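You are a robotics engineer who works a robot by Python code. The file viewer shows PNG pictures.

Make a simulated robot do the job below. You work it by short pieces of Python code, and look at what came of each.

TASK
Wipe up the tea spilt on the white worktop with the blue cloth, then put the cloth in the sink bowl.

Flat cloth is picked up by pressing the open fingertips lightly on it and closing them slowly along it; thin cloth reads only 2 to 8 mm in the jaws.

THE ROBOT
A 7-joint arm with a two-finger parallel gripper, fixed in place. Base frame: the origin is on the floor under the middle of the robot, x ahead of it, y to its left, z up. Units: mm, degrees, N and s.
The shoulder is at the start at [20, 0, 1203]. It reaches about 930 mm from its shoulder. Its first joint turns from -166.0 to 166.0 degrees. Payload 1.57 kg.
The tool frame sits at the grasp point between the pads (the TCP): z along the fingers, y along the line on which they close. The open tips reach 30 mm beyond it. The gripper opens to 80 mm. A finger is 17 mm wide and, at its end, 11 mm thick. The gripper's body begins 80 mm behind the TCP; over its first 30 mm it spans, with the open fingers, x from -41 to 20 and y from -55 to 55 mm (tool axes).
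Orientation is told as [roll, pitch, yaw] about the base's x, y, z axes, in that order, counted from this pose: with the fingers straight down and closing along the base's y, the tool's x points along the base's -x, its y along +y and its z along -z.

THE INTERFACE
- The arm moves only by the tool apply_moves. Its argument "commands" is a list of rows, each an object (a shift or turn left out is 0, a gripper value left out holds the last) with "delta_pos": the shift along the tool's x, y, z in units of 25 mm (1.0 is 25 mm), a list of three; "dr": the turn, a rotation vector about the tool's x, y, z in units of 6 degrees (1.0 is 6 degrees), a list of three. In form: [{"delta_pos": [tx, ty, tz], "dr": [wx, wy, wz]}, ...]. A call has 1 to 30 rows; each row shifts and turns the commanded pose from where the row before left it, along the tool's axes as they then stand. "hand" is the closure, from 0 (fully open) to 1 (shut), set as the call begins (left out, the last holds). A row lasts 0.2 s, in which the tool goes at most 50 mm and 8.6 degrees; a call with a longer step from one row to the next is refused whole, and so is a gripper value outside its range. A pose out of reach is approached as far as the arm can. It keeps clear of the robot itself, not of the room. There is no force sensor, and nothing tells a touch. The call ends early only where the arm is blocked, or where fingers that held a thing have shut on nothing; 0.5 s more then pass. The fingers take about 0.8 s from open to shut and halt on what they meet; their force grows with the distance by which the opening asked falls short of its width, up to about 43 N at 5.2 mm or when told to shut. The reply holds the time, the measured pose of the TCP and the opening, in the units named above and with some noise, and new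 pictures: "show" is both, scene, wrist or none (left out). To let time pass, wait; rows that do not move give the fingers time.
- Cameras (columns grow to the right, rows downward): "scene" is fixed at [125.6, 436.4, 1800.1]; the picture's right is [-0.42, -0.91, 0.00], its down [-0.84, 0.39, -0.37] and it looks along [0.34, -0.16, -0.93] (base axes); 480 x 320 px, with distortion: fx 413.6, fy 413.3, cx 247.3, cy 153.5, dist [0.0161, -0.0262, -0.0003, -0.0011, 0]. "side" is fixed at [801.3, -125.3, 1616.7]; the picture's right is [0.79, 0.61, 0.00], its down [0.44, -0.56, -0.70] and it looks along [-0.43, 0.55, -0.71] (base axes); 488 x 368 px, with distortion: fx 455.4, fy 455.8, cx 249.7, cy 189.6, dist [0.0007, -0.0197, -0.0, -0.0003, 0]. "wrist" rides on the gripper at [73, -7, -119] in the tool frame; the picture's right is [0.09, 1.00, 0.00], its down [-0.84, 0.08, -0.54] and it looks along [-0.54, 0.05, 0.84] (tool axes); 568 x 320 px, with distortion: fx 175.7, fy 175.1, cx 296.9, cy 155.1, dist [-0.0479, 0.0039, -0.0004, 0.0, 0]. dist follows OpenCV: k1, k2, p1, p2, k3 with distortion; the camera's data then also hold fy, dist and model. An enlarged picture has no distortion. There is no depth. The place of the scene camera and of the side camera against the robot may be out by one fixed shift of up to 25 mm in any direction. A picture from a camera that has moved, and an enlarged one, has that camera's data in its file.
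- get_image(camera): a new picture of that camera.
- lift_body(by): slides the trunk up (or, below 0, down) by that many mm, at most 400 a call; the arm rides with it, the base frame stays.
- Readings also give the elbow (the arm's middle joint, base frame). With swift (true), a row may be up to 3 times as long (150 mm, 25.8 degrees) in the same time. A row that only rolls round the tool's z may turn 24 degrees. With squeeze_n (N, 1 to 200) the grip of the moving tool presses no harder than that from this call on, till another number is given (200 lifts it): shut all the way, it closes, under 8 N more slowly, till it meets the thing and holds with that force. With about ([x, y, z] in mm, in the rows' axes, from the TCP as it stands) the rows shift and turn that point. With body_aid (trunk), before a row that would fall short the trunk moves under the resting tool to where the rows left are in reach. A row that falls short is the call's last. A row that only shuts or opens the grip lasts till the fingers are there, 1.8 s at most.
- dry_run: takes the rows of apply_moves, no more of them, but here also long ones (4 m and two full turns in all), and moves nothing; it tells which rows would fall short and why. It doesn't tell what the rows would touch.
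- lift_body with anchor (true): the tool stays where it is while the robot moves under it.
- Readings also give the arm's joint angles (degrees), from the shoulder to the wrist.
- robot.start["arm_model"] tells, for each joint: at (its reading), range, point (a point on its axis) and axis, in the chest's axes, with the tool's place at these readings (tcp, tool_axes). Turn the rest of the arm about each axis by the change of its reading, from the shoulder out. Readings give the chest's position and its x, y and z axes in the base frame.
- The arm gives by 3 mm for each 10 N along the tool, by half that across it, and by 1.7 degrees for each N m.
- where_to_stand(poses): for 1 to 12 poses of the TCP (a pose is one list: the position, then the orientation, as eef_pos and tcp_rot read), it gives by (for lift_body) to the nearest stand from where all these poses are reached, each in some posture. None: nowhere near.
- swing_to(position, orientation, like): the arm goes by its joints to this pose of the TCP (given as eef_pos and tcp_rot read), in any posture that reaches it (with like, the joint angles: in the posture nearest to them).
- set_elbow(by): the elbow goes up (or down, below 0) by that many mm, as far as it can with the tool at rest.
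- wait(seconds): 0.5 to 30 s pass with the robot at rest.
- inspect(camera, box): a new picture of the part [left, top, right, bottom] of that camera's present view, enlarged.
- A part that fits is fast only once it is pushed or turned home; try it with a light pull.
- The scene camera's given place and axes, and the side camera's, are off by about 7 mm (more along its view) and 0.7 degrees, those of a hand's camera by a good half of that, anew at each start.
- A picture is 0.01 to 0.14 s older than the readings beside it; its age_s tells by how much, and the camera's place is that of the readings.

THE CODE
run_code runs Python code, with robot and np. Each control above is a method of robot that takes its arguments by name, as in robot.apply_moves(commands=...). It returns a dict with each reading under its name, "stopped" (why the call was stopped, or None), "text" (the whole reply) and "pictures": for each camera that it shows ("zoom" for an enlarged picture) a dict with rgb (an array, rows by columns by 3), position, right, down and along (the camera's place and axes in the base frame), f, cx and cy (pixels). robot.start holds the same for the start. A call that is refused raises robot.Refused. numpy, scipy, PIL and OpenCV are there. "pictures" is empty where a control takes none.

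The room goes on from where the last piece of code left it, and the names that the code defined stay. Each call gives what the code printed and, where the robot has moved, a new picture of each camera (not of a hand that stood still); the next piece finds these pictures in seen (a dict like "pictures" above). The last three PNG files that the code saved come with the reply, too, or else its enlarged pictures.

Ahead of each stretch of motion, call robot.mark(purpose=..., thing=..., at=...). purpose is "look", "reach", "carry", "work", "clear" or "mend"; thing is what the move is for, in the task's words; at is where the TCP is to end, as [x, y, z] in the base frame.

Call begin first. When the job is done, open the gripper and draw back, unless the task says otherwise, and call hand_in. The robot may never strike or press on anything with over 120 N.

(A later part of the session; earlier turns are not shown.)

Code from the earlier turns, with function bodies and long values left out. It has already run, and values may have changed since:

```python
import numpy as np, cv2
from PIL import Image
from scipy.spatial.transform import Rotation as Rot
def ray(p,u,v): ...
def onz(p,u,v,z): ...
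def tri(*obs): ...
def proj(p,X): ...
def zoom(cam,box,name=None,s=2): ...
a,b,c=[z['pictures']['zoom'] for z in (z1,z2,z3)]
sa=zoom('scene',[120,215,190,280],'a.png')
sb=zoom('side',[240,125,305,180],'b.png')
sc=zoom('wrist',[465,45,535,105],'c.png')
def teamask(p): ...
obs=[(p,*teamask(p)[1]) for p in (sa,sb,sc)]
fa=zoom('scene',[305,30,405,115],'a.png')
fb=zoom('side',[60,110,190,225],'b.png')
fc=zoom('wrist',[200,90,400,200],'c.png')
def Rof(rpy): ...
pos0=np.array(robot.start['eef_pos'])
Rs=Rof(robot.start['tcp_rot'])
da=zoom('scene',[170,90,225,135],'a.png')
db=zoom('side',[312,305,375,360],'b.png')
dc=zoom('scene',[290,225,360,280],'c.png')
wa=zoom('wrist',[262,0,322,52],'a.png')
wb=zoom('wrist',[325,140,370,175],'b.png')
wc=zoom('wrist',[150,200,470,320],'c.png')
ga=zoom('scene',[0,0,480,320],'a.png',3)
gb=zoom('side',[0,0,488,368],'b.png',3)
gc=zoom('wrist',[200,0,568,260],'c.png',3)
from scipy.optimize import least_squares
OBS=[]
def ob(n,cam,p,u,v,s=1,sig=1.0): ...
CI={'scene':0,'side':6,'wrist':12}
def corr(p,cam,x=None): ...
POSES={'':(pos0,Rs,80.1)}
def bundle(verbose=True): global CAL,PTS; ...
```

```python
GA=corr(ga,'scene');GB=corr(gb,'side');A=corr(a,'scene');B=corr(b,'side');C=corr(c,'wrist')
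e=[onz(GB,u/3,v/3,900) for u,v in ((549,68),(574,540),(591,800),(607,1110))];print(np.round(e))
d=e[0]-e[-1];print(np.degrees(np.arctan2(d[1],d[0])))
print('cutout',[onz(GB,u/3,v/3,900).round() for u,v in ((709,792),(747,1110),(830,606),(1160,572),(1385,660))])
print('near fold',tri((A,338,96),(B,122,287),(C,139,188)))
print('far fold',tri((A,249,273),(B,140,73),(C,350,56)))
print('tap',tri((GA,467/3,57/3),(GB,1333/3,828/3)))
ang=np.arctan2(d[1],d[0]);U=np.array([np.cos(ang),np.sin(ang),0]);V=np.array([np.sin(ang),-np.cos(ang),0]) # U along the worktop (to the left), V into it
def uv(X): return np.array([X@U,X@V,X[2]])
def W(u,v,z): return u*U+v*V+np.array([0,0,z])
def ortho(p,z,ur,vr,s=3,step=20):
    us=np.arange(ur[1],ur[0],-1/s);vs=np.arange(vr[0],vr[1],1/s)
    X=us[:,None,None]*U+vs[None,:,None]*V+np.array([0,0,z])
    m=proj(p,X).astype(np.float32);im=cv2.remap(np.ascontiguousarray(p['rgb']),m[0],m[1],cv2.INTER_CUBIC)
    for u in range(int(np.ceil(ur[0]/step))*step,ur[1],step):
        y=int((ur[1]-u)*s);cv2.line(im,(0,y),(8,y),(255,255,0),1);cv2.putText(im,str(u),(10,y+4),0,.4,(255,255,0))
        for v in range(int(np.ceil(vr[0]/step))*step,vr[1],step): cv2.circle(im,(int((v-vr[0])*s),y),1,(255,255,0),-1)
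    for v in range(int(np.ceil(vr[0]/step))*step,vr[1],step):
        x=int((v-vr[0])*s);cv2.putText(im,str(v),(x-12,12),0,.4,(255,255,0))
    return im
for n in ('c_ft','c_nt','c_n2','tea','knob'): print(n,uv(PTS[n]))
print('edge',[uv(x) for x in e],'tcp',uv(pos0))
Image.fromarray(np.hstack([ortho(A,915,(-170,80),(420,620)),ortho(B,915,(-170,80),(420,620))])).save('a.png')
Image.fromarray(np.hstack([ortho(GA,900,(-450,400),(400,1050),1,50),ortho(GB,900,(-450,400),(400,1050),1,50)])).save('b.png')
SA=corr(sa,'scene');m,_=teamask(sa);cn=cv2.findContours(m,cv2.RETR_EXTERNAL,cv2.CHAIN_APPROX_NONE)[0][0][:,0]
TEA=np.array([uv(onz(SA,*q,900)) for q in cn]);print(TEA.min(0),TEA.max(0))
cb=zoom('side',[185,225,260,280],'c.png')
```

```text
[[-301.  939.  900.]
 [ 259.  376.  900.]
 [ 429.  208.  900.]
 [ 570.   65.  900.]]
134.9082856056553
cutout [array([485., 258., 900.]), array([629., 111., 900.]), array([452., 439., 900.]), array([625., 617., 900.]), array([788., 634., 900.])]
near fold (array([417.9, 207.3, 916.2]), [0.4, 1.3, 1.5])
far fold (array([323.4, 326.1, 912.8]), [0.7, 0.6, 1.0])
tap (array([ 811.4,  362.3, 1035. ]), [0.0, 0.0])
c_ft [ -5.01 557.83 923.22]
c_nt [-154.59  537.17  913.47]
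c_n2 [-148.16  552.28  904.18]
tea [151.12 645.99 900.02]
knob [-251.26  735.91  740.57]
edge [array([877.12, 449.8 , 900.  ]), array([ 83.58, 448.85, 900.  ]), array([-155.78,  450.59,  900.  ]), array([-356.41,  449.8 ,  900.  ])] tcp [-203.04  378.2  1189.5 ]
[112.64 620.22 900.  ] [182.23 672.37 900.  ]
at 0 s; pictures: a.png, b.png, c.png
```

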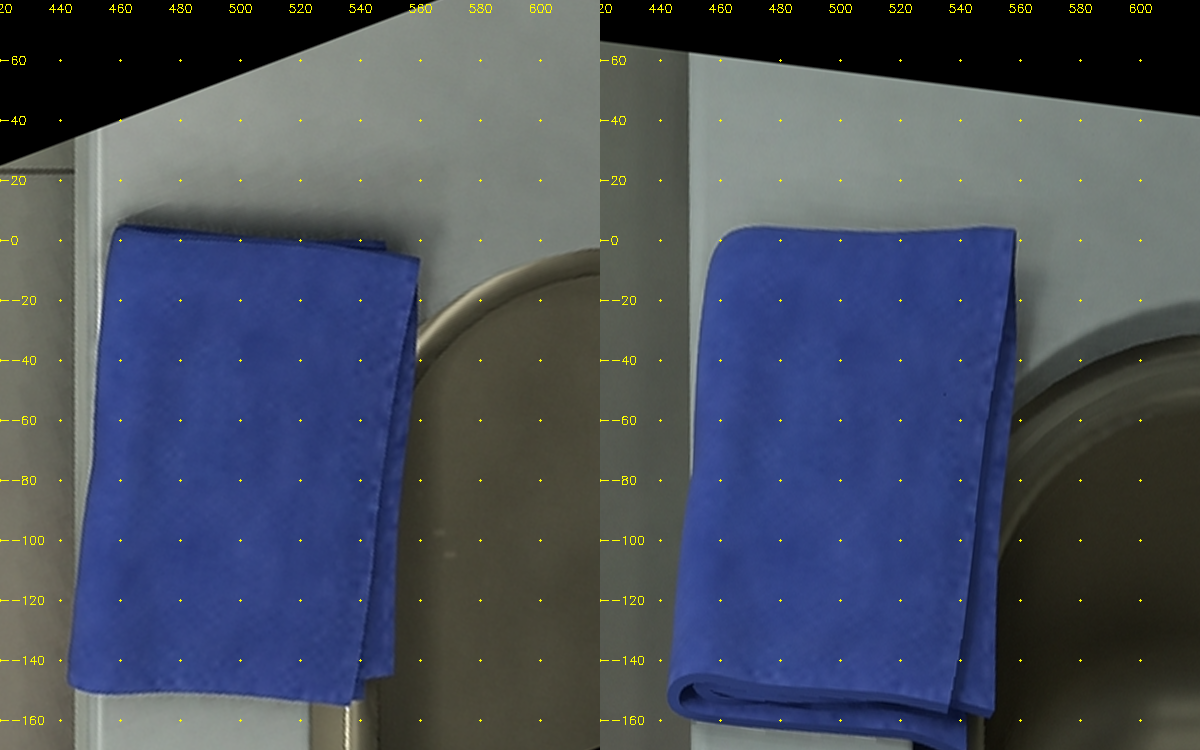

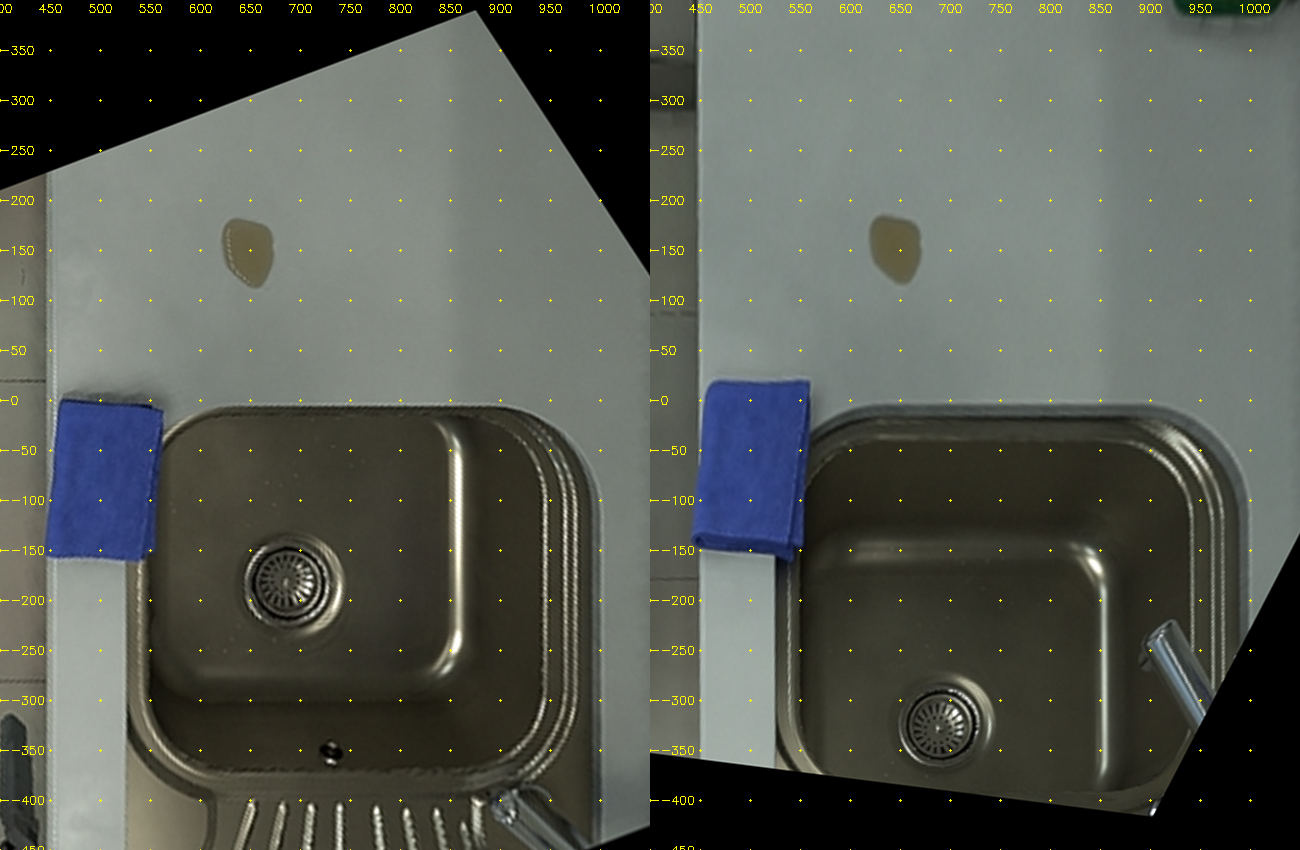

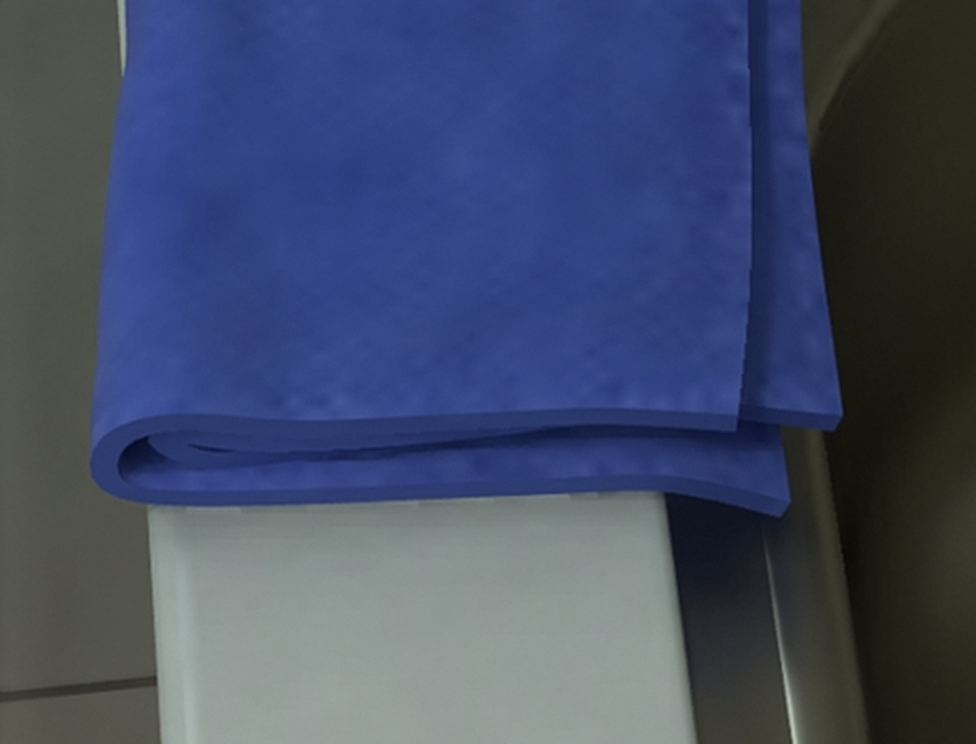

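```python
from scipy.interpolate import CubicSpline, PchipInterpolator
CMD=[pos0.copy(),Rof([0,0,0])]
def rows_for(poses,start=None):
    P,R=CMD if start is None else start;rows=[]
    for p,r in poses:
        rows.append({'delta_pos':[float(x) for x in R.T@(p-P)/25],'dr':[float(x) for x in Rot.from_matrix(R.T@r).as_rotvec(degrees=True)/6]});P,R=p,r
    return rows
def path(wps,rpy=None,n=10,start=None,ease=True):
    P,R=CMD if start is None else start
    pts=np.array([P]+list(wps),float);s=np.r_[0,np.cumsum(np.linalg.norm(np.diff(pts,axis=0),axis=1))];s/=s[-1]
    Q=np.array([uv(p) for p in pts]);f=PchipInterpolator(s,Q)
    rv=np.zeros(3) if rpy is None else Rot.from_matrix(R.T@Rof(rpy)).as_rotvec()
    t=np.arange(1,n+1)/n
    if ease: t=t*t*(3-2*t)
    return [(W(*f(k)),R@Rot.from_rotvec(rv*k).as_matrix()) for k in t]
def go(poses,**kw):
    r=robot.apply_moves(commands=rows_for(poses),**kw);CMD[0],CMD[1]=poses[-1][0].copy(),poses[-1][1].copy()
    print('t',r['t'],'stopped',r['stopped'],'cmd',uv(CMD[0]),'meas',uv(np.array(r['eef_pos'])),r['tcp_rot'],'w',r['width']);return r
pre=path([W(-85,487,1060),W(-75,497,985)],[0,0,40],10)
print(robot.dry_run(commands=rows_for(pre))['text'])
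R40=Rof([0,0,40])
test=[(W(*q),R40) for q in ((-75,497,938),(60,640,960),(235,646,938),(150,680,938),(-170,665,1050),(-170,665,800))]
print(robot.dry_run(commands=rows_for(test))['text'])
print([round(np.linalg.norm(r['delta_pos'])*25) for r in rows_for(pre)])
```

```text
every row is in reach
every row is in reach
[10, 26, 37, 41, 41, 38, 33, 32, 23, 9]
at 0 s; pictures: scene, wrist, side
```

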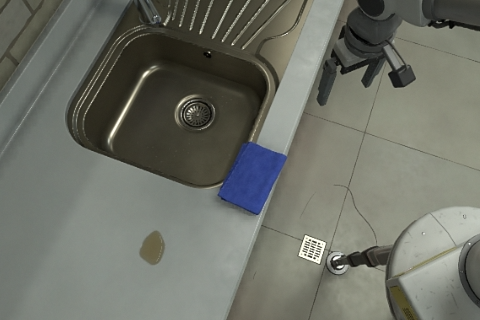

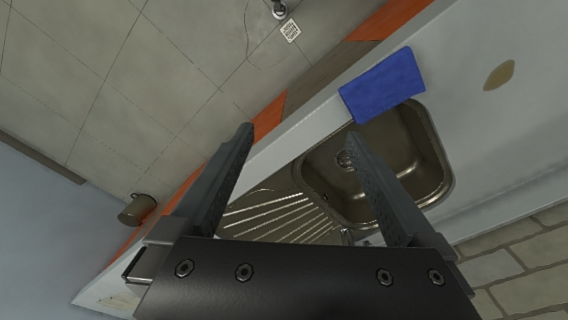

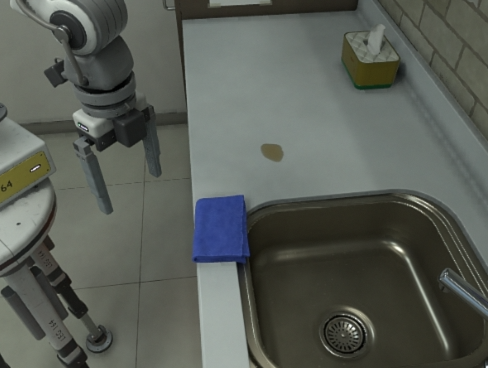

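```python
pre=path([W(-85,487,1055),W(-75,497,975)],[0,0,40],10)
robot.mark(purpose='reach',thing='blue cloth',at=[float(x) for x in pre[-1][0]])
r1=go(pre,hand=0)
ha=zoom('scene',[190,105,330,230],'a.png');hb=zoom('side',[165,170,275,275],'b.png');hc=zoom('wrist',[190,50,410,190],'c.png')
```

```text
t 2.5 stopped None cmd [-75. 497. 975.] meas [-74.16 497.36 973.2 ] [0.2, 0.4, 39.9] w 80.1
at 2 s; pictures: scene, wrist, side, a.png, b.png, c.png
```

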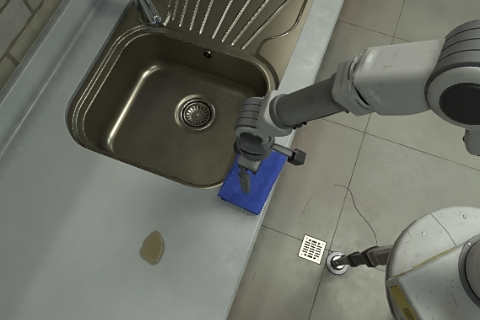

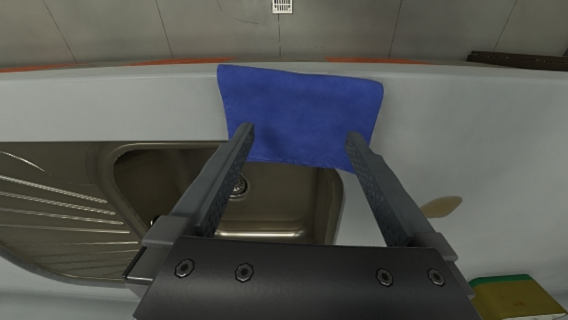

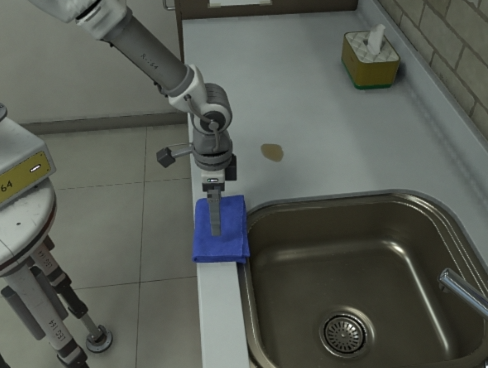

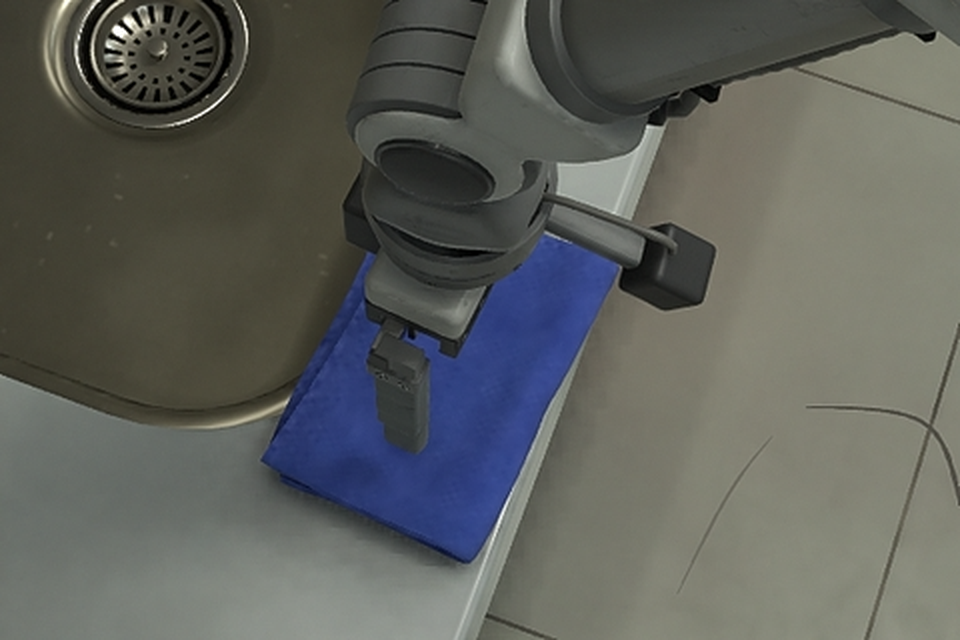

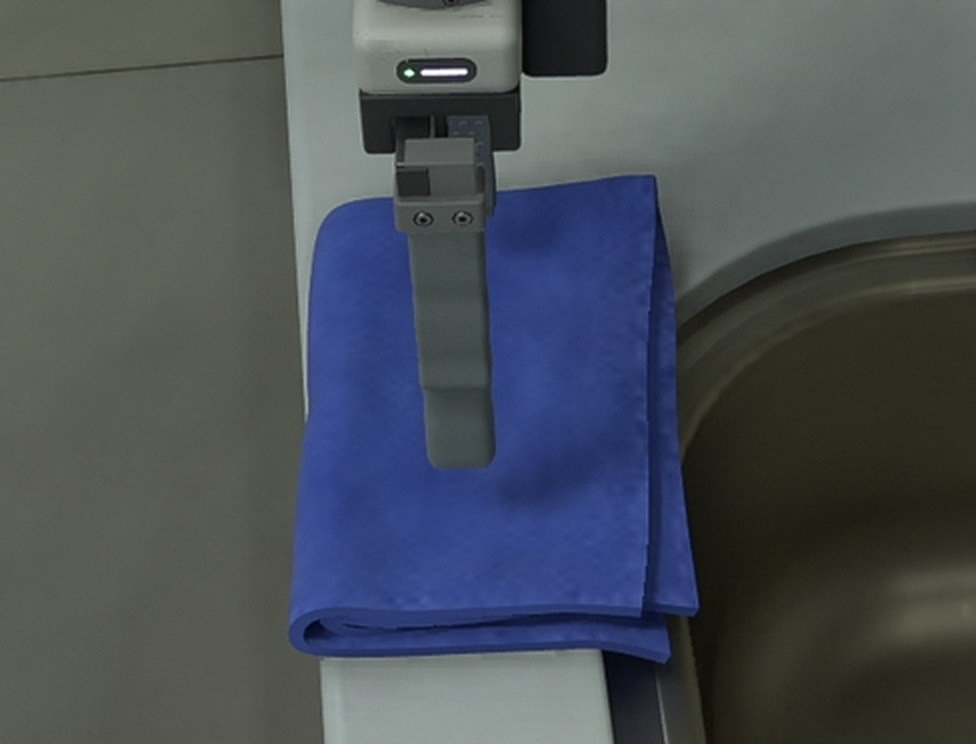

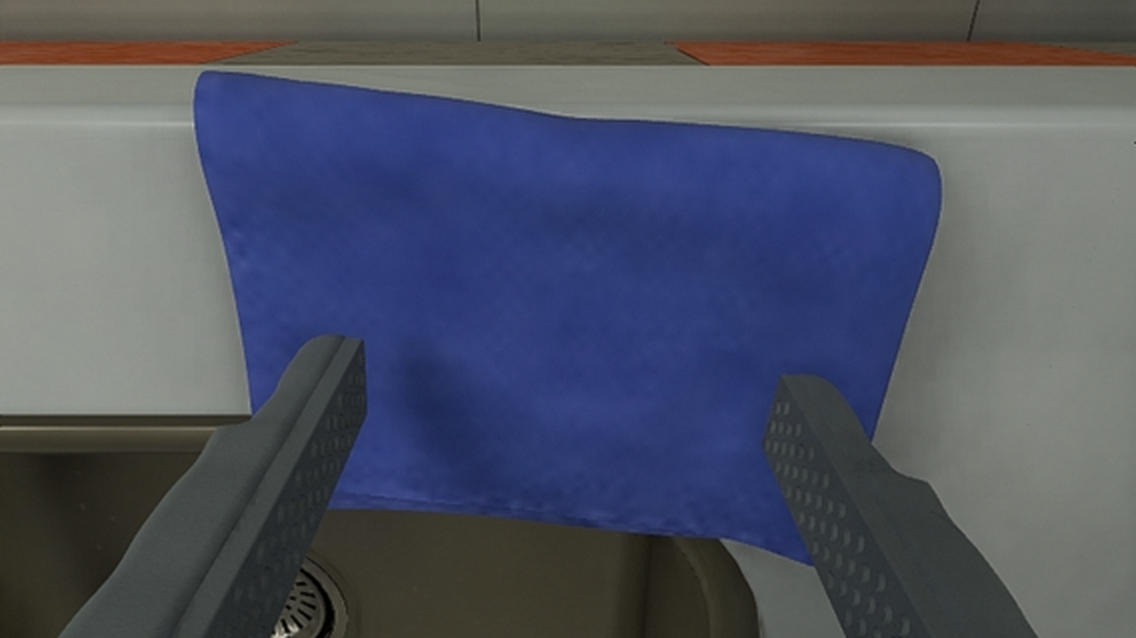

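```python
HC=corr(hc,'wrist');HB=corr(hb,'side');HA=corr(ha,'scene');FC=corr(fc,'wrist')
for z in (895,900,905):
    print(z,'wrist1',uv(onz(HC,120,207,z)),'wrist0',uv(onz(FC,860/2,173/2,z)),'side',uv(onz(HB,608/2,700/2,z)),'scene',uv(onz(A,254,27,z)))
p1=np.array(r1['eef_pos']);R1=Rof(r1['tcp_rot'])
for s in (-8.2,8.2): print(2*proj(HB,p1+R1@[s,-50,30]),2*proj(HA,p1+R1@[s,50,30]))
for i in range(3):
    g=robot.get_image(camera='wrist');print(g['text'])
```

```text
895 wrist1 [-165.11  528.3   895.  ] wrist0 [-158.25  528.06  895.  ] side [-169.49  525.43  895.  ] scene [-189.28  524.84  895.  ]
900 wrist1 [-162.82  525.65  900.  ] wrist0 [-158.29  525.51  900.  ] side [-172.92  525.14  900.  ] scene [-187.08  524.19  900.  ]
905 wrist1 [-160.53  523.01  905.  ] wrist0 [-158.32  522.97  905.  ] side [-176.36  524.86  905.  ] scene [-184.89  523.55  905.  ]
[495.13 466.03] [381.67 441.41]
[433.39 467.59] [416.48 457.56]
taken
taken
taken
at 2 s; pictures: none, as the robot has not moved
```

```python
ps=path([W(-75,497,937)],None,5)
robot.mark(purpose='reach',thing='blue cloth',at=[float(x) for x in ps[-1][0]])
r2=go(ps)
hb=zoom('side',[165,170,275,275],'b.png');hc=zoom('wrist',[190,50,410,210],'c.png')
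```

```text
t 3.8 stopped None cmd [-75. 497. 937.] meas [-74.86 497.78 939.  ] [0.0, 0.3, 39.9] w 80.0
at 4 s; pictures: scene, wrist, side, b.png, c.png
```

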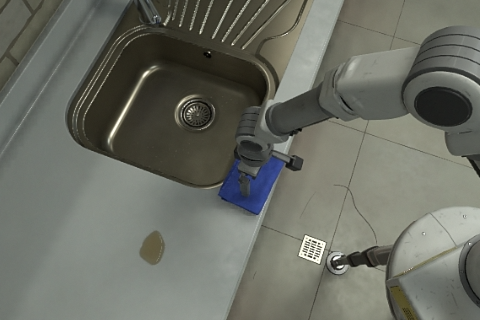

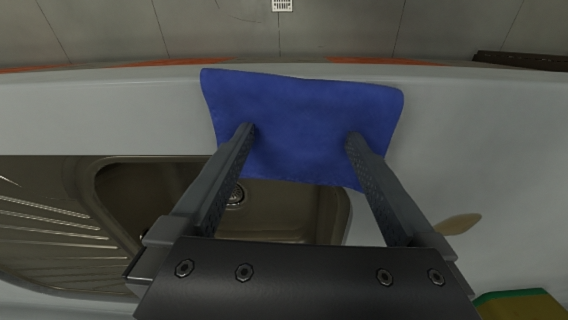

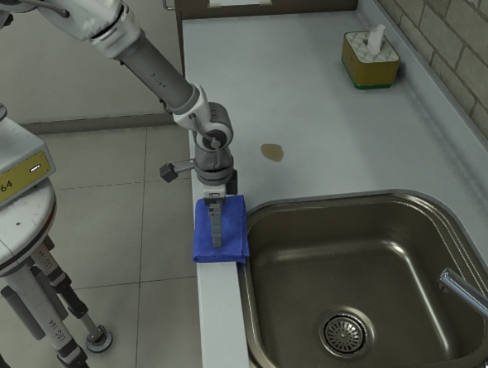

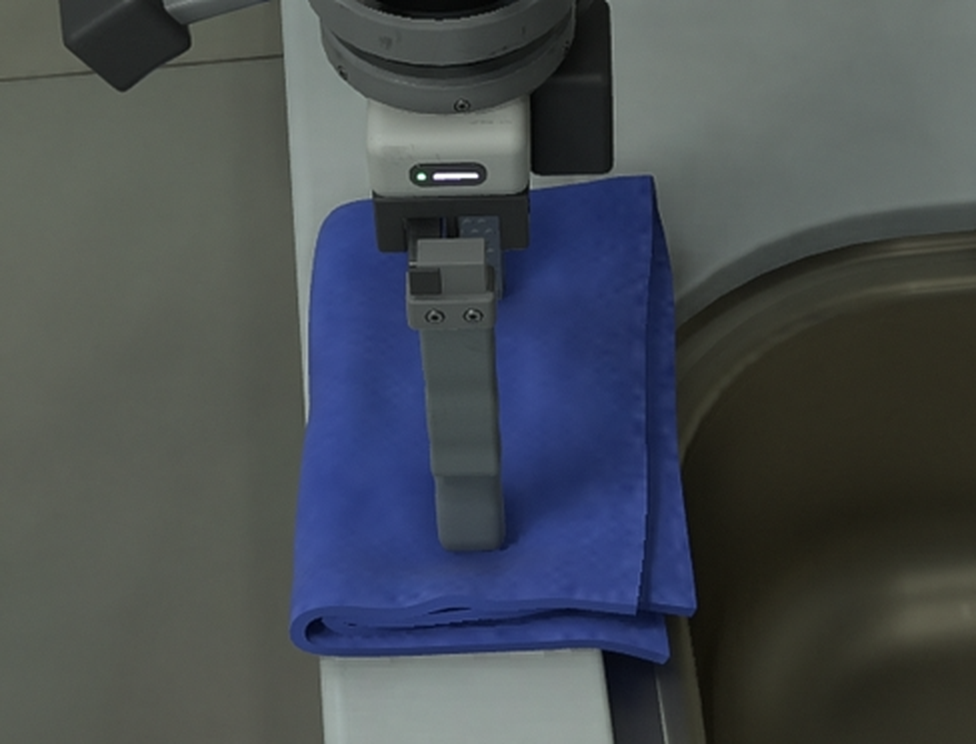

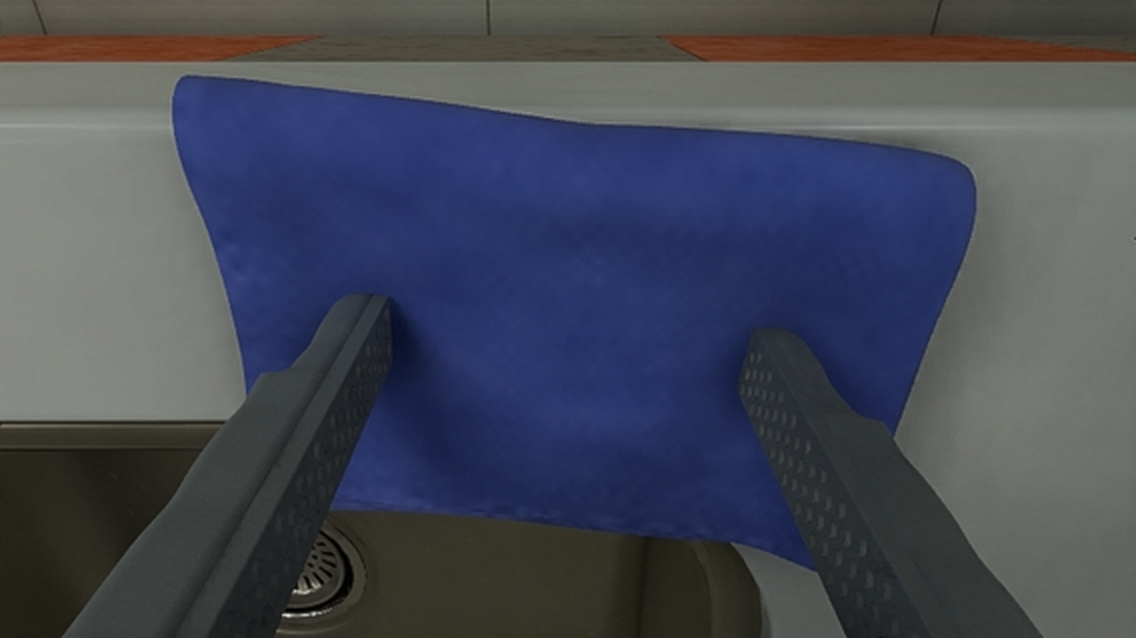

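```python
r3=go([(CMD[0],CMD[1])],hand=1,squeeze_n=7)
ha=zoom('scene',[190,125,320,230],'a.png');hb=zoom('side',[165,170,275,275],'b.png');hc=zoom('wrist',[190,50,410,210],'c.png')
```

```text
t 8.5 stopped None cmd [-75. 497. 937.] meas [-74.72 497.92 939.  ] [-0.1, -0.2, 39.9] w 22.5
at 9 s; pictures: scene, wrist, side, a.png, b.png, c.png
```

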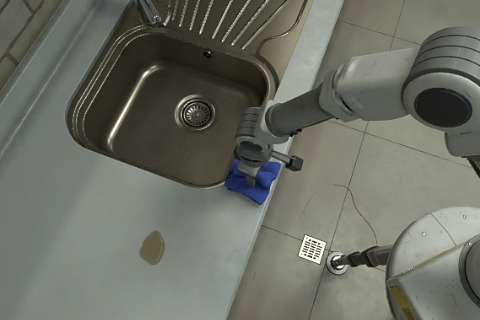

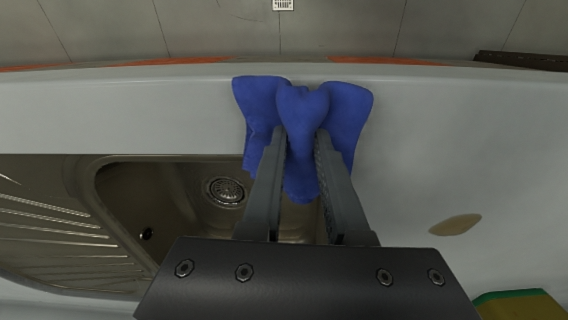

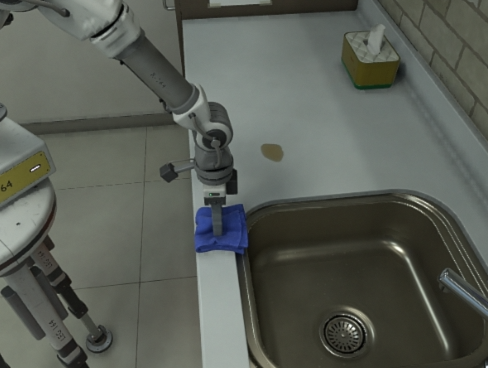

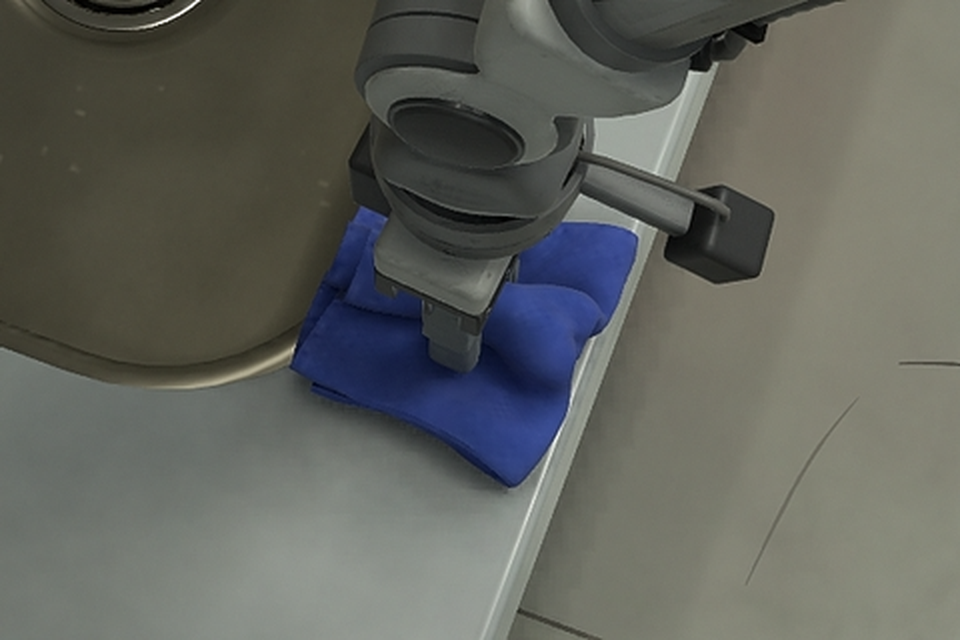

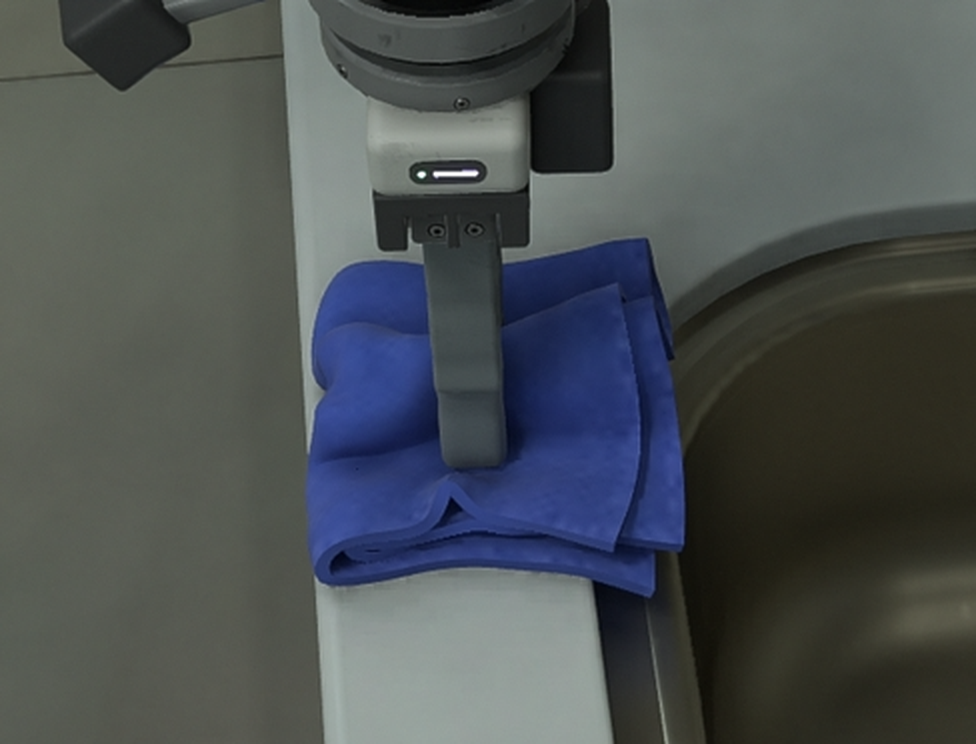

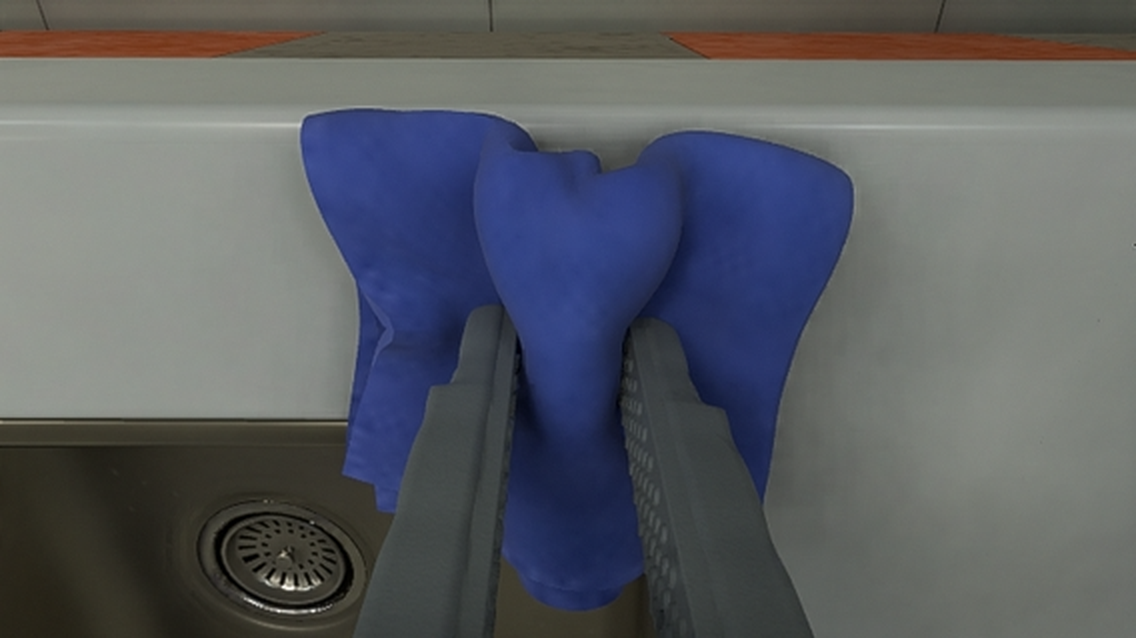

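```python
ps=[(CMD[0],CMD[1])]+path([W(-68,497,946),W(-10,512,950),W(35,570,950),W(52,644,946)],[0,0,45],11)
robot.mark(purpose='carry',thing='blue cloth',at=[float(x) for x in ps[-1][0]])
r4=go(ps,hand=1,squeeze_n=22)
ha=zoom('scene',[100,140,260,280],'a.png');hb=zoom('side',[215,115,335,215],'b.png');hc=zoom('wrist',[190,50,450,220],'c.png')
```

```text
t 11.3 stopped None cmd [ 52. 644. 946.] meas [ 52.58 644.44 946.  ] [-0.2, 0.1, 44.6] w 16.5
at 11 s; pictures: scene, wrist, side, a.png, b.png, c.png
```

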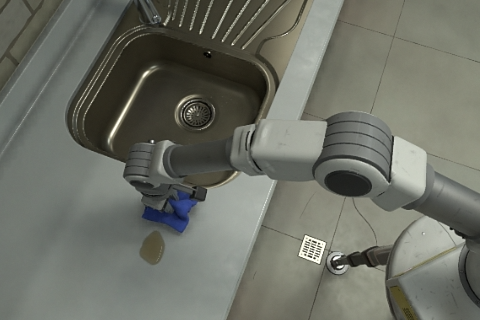

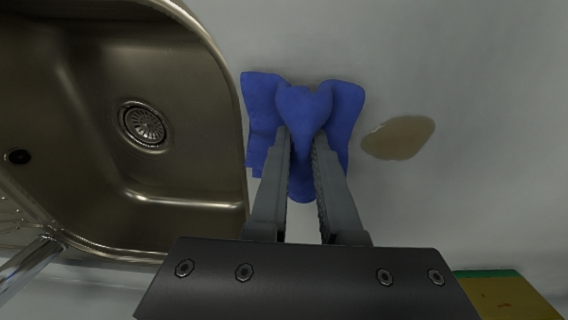

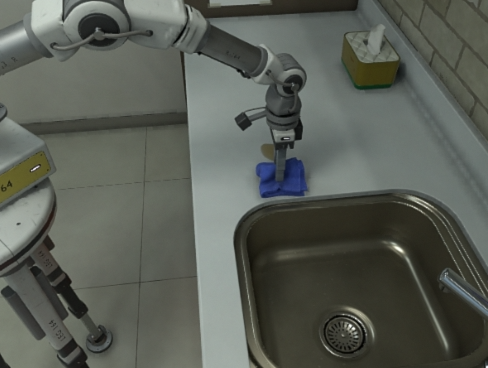

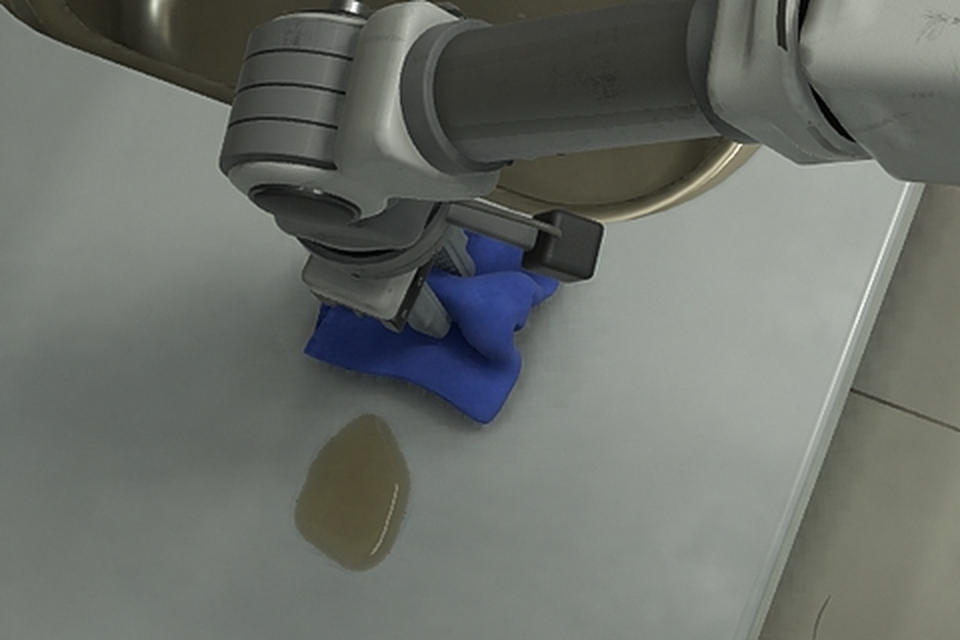

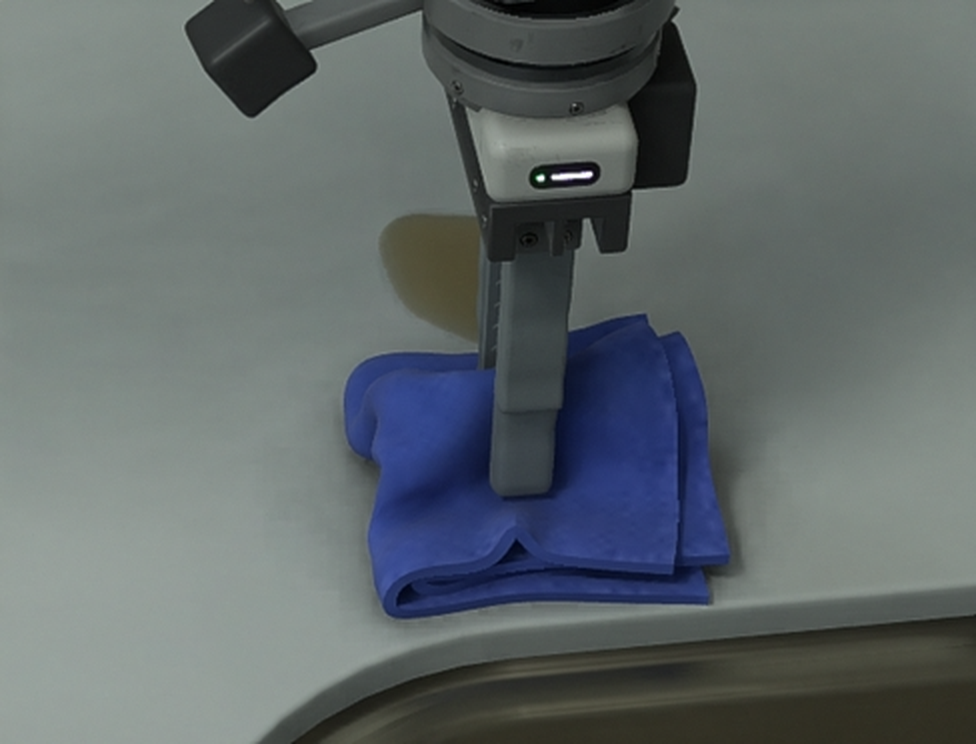

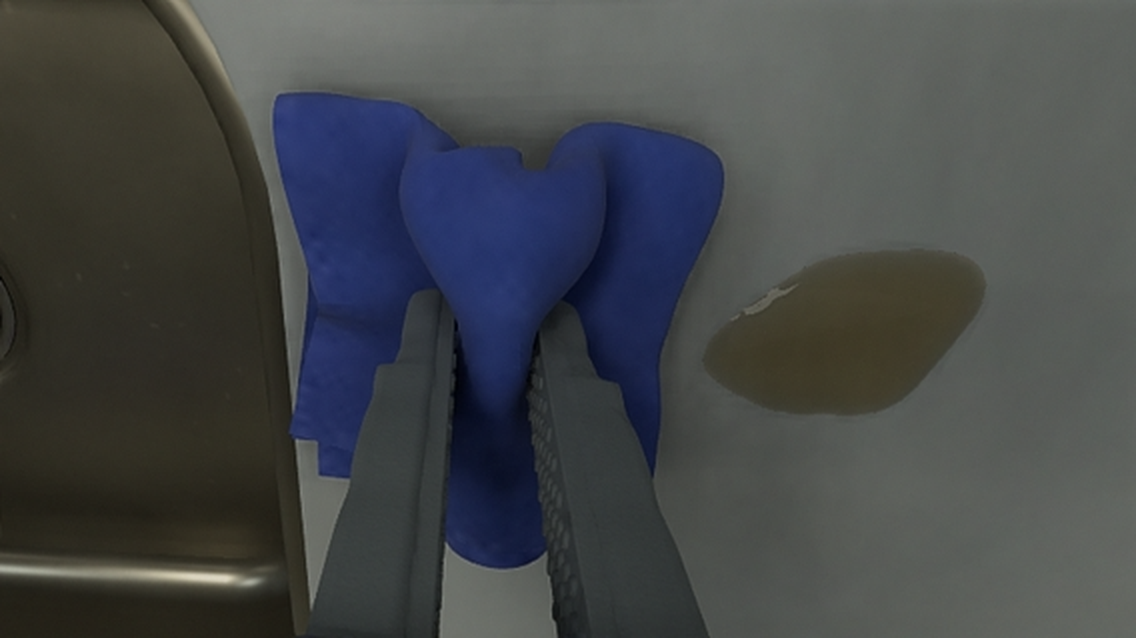

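```python
R45=Rof([0,0,45])
us=np.r_[55,62,np.arange(71,225,9),230,235,237]
ps=[(W(u,644,np.interp(u,[52,55,62,71],[946,943,939.5,937.5])),R45) for u in us]
print(len(ps),robot.dry_run(commands=rows_for(ps))['text'])
robot.mark(purpose='work',thing='tea spilt on the white worktop',at=[float(x) for x in ps[-1][0]])
r5=go(ps)
ha=zoom('scene',[80,190,240,320],'a.png');hb=zoom('side',[215,90,335,190],'b.png');hc=zoom('wrist',[130,50,410,220],'c.png')
```

```text
23 every row is in reach
t 16.2 stopped None cmd [237.  644.  937.5] meas [235.58 645.   940.3 ] [-0.3, -0.2, 44.5] w 16.7
at 16 s; pictures: scene, wrist, side, a.png, b.png, c.png
```

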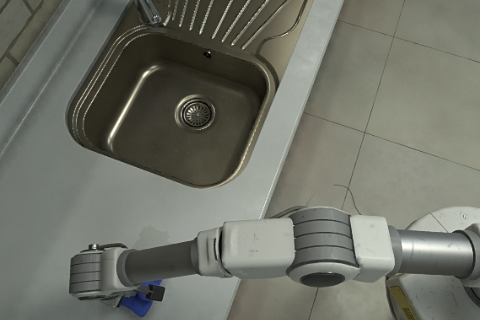

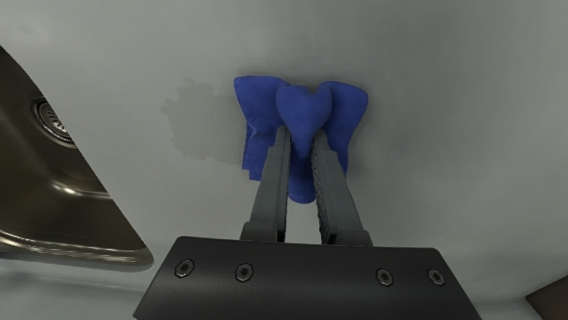

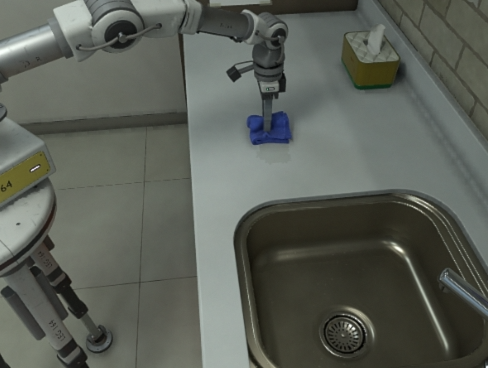

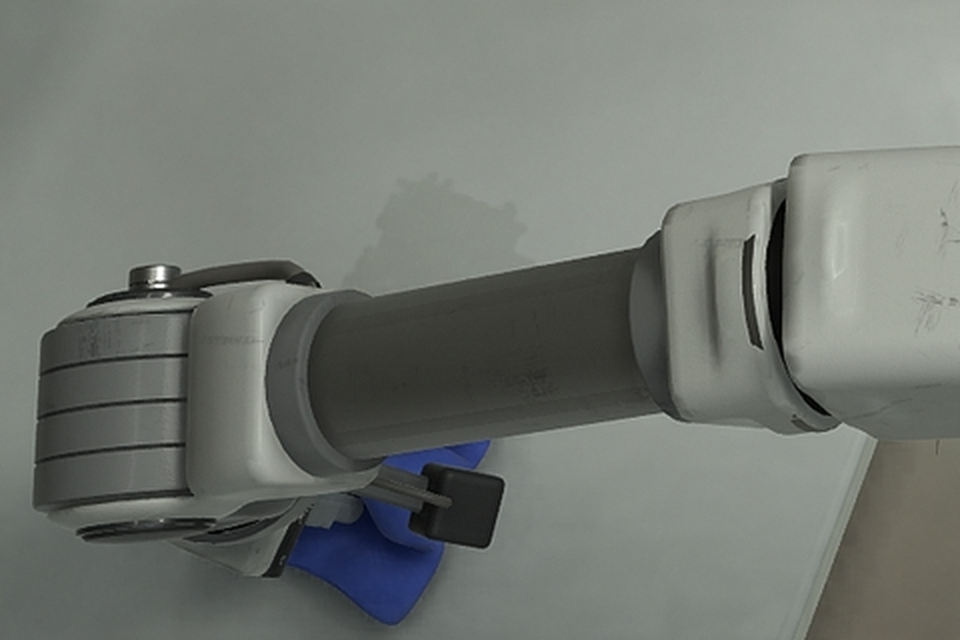

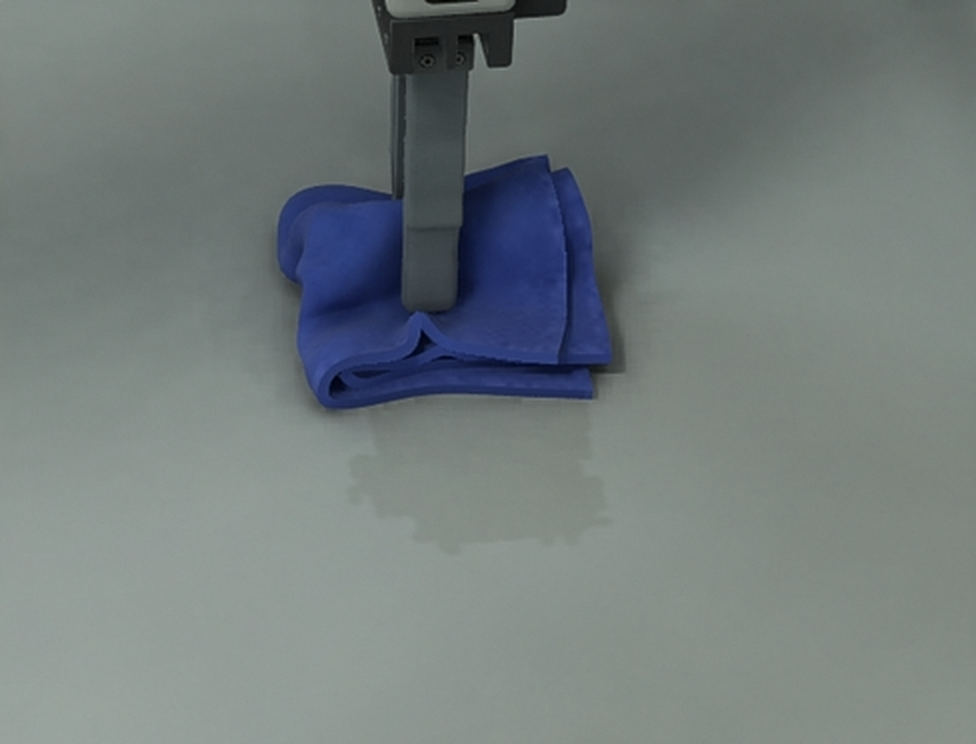

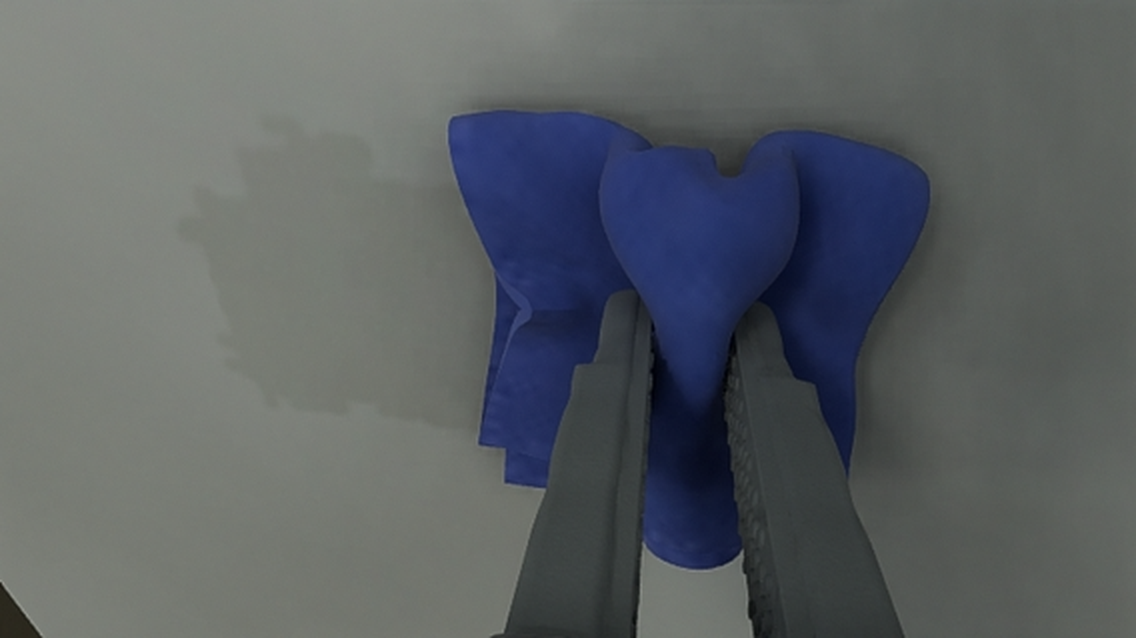

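```python
def avg(cam,box,n=4):
    ps=[zoom(cam,box) for i in range(n)];p=dict(ps[0]);p['rgb']=np.mean([q['rgb'].astype(np.float32) for q in ps],0);return corr(p,cam)
def enh(p,k=5):
    q=dict(p);r=p['rgb'];m=np.median(r.reshape(-1,3),0);q['rgb']=np.clip((r-m)*k+128,0,255).astype(np.uint8);return q
E1=avg('side',[215,90,335,190]);E1w=avg('wrist',[130,50,410,220])
Image.fromarray(np.hstack([ortho(enh(E1),900,(60,330),(550,750)),ortho(enh(E1w,4),900,(60,330),(550,750))])).save('a.png')
def samp(p,u,v,h=4):
    x,y=proj(p,W(u,v,900)).round().astype(int);return p['rgb'][y-h:y+h+1,x-h:x+h+1].reshape(-1,3).mean(0)
for v in range(580,720,10): print(v,samp(E1,160,v,2),samp(E1,120,v,2))
```

```text
580 [139.97 149.95 145.56] [144.77 155.18 150.27]
590 [139.17 148.74 144.95] [144.48 154.32 149.21]
600 [137.82 148.   144.82] [142.95 153.4  148.73]
610 [133.13 144.63 140.67] [142.08 151.38 147.76]
620 [122.61 132.76 127.33] [141.35 151.29 147.47]
630 [123.37 131.89 126.46] [132.2  141.8  135.02]
640 [122.36 131.69 126.06] [132.18 141.12 134.53]
650 [121.09 130.71 125.75] [131.83 140.88 133.78]
660 [121.69 130.64 125.56] [130.75 139.8  132.47]
670 [120.85 129.36 123.5 ] [129.84 139.17 131.79]
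680 [119.81 128.21 121.85] [128.82 138.22 131.07]
690 [129.39 138.21 132.91] [136.75 145.71 140.29]
700 [128.87 137.54 131.81] [134.03 143.3  137.45]
710 [126.96 136.63 130.32] [131.48 141.64 135.41]
at 16 s; pictures: a.png
```

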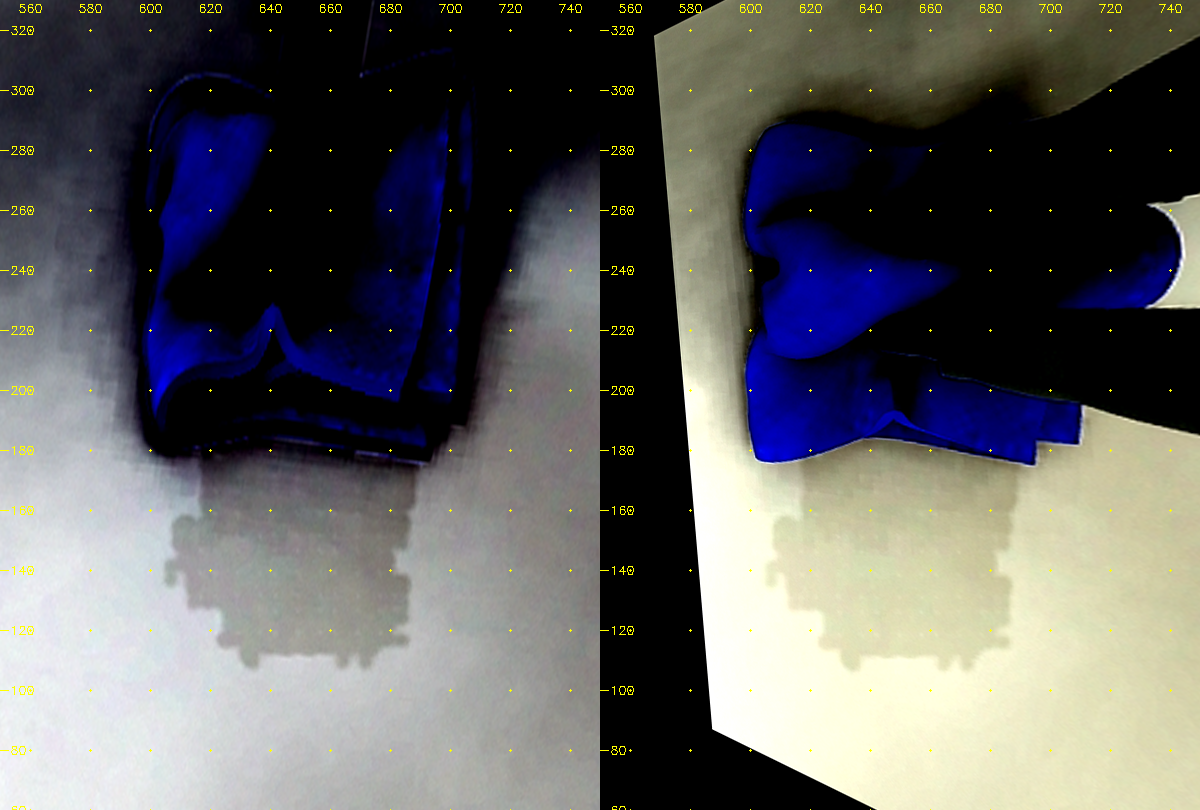

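```python
us=np.r_[235,230,np.arange(222,66,-8),63,58,56]
ps=[(W(u,np.interp(u,[200,237],[647,644]),937.5),R45) for u in us]
robot.mark(purpose='work',thing='tea spilt on the white worktop',at=[float(x) for x in ps[-1][0]])
r6=go(ps)
E2=avg('side',[215,90,335,190]);E2s=avg('scene',[80,190,240,320])
Image.fromarray(np.hstack([ortho(enh(E2),900,(20,330),(550,750)),ortho(enh(E2s),900,(20,330),(550,750))])).save('a.png')
hb=zoom('scene',[80,190,240,320],'b.png');hc=zoom('wrist',[230,50,530,220],'c.png')
```

```text
t 21.6 stopped None cmd [ 56.  647.  937.5] meas [ 59.51 647.83 940.9 ] [0.3, -0.2, 44.8] w 16.5
at 22 s; pictures: scene, wrist, side, a.png, b.png, c.png
```

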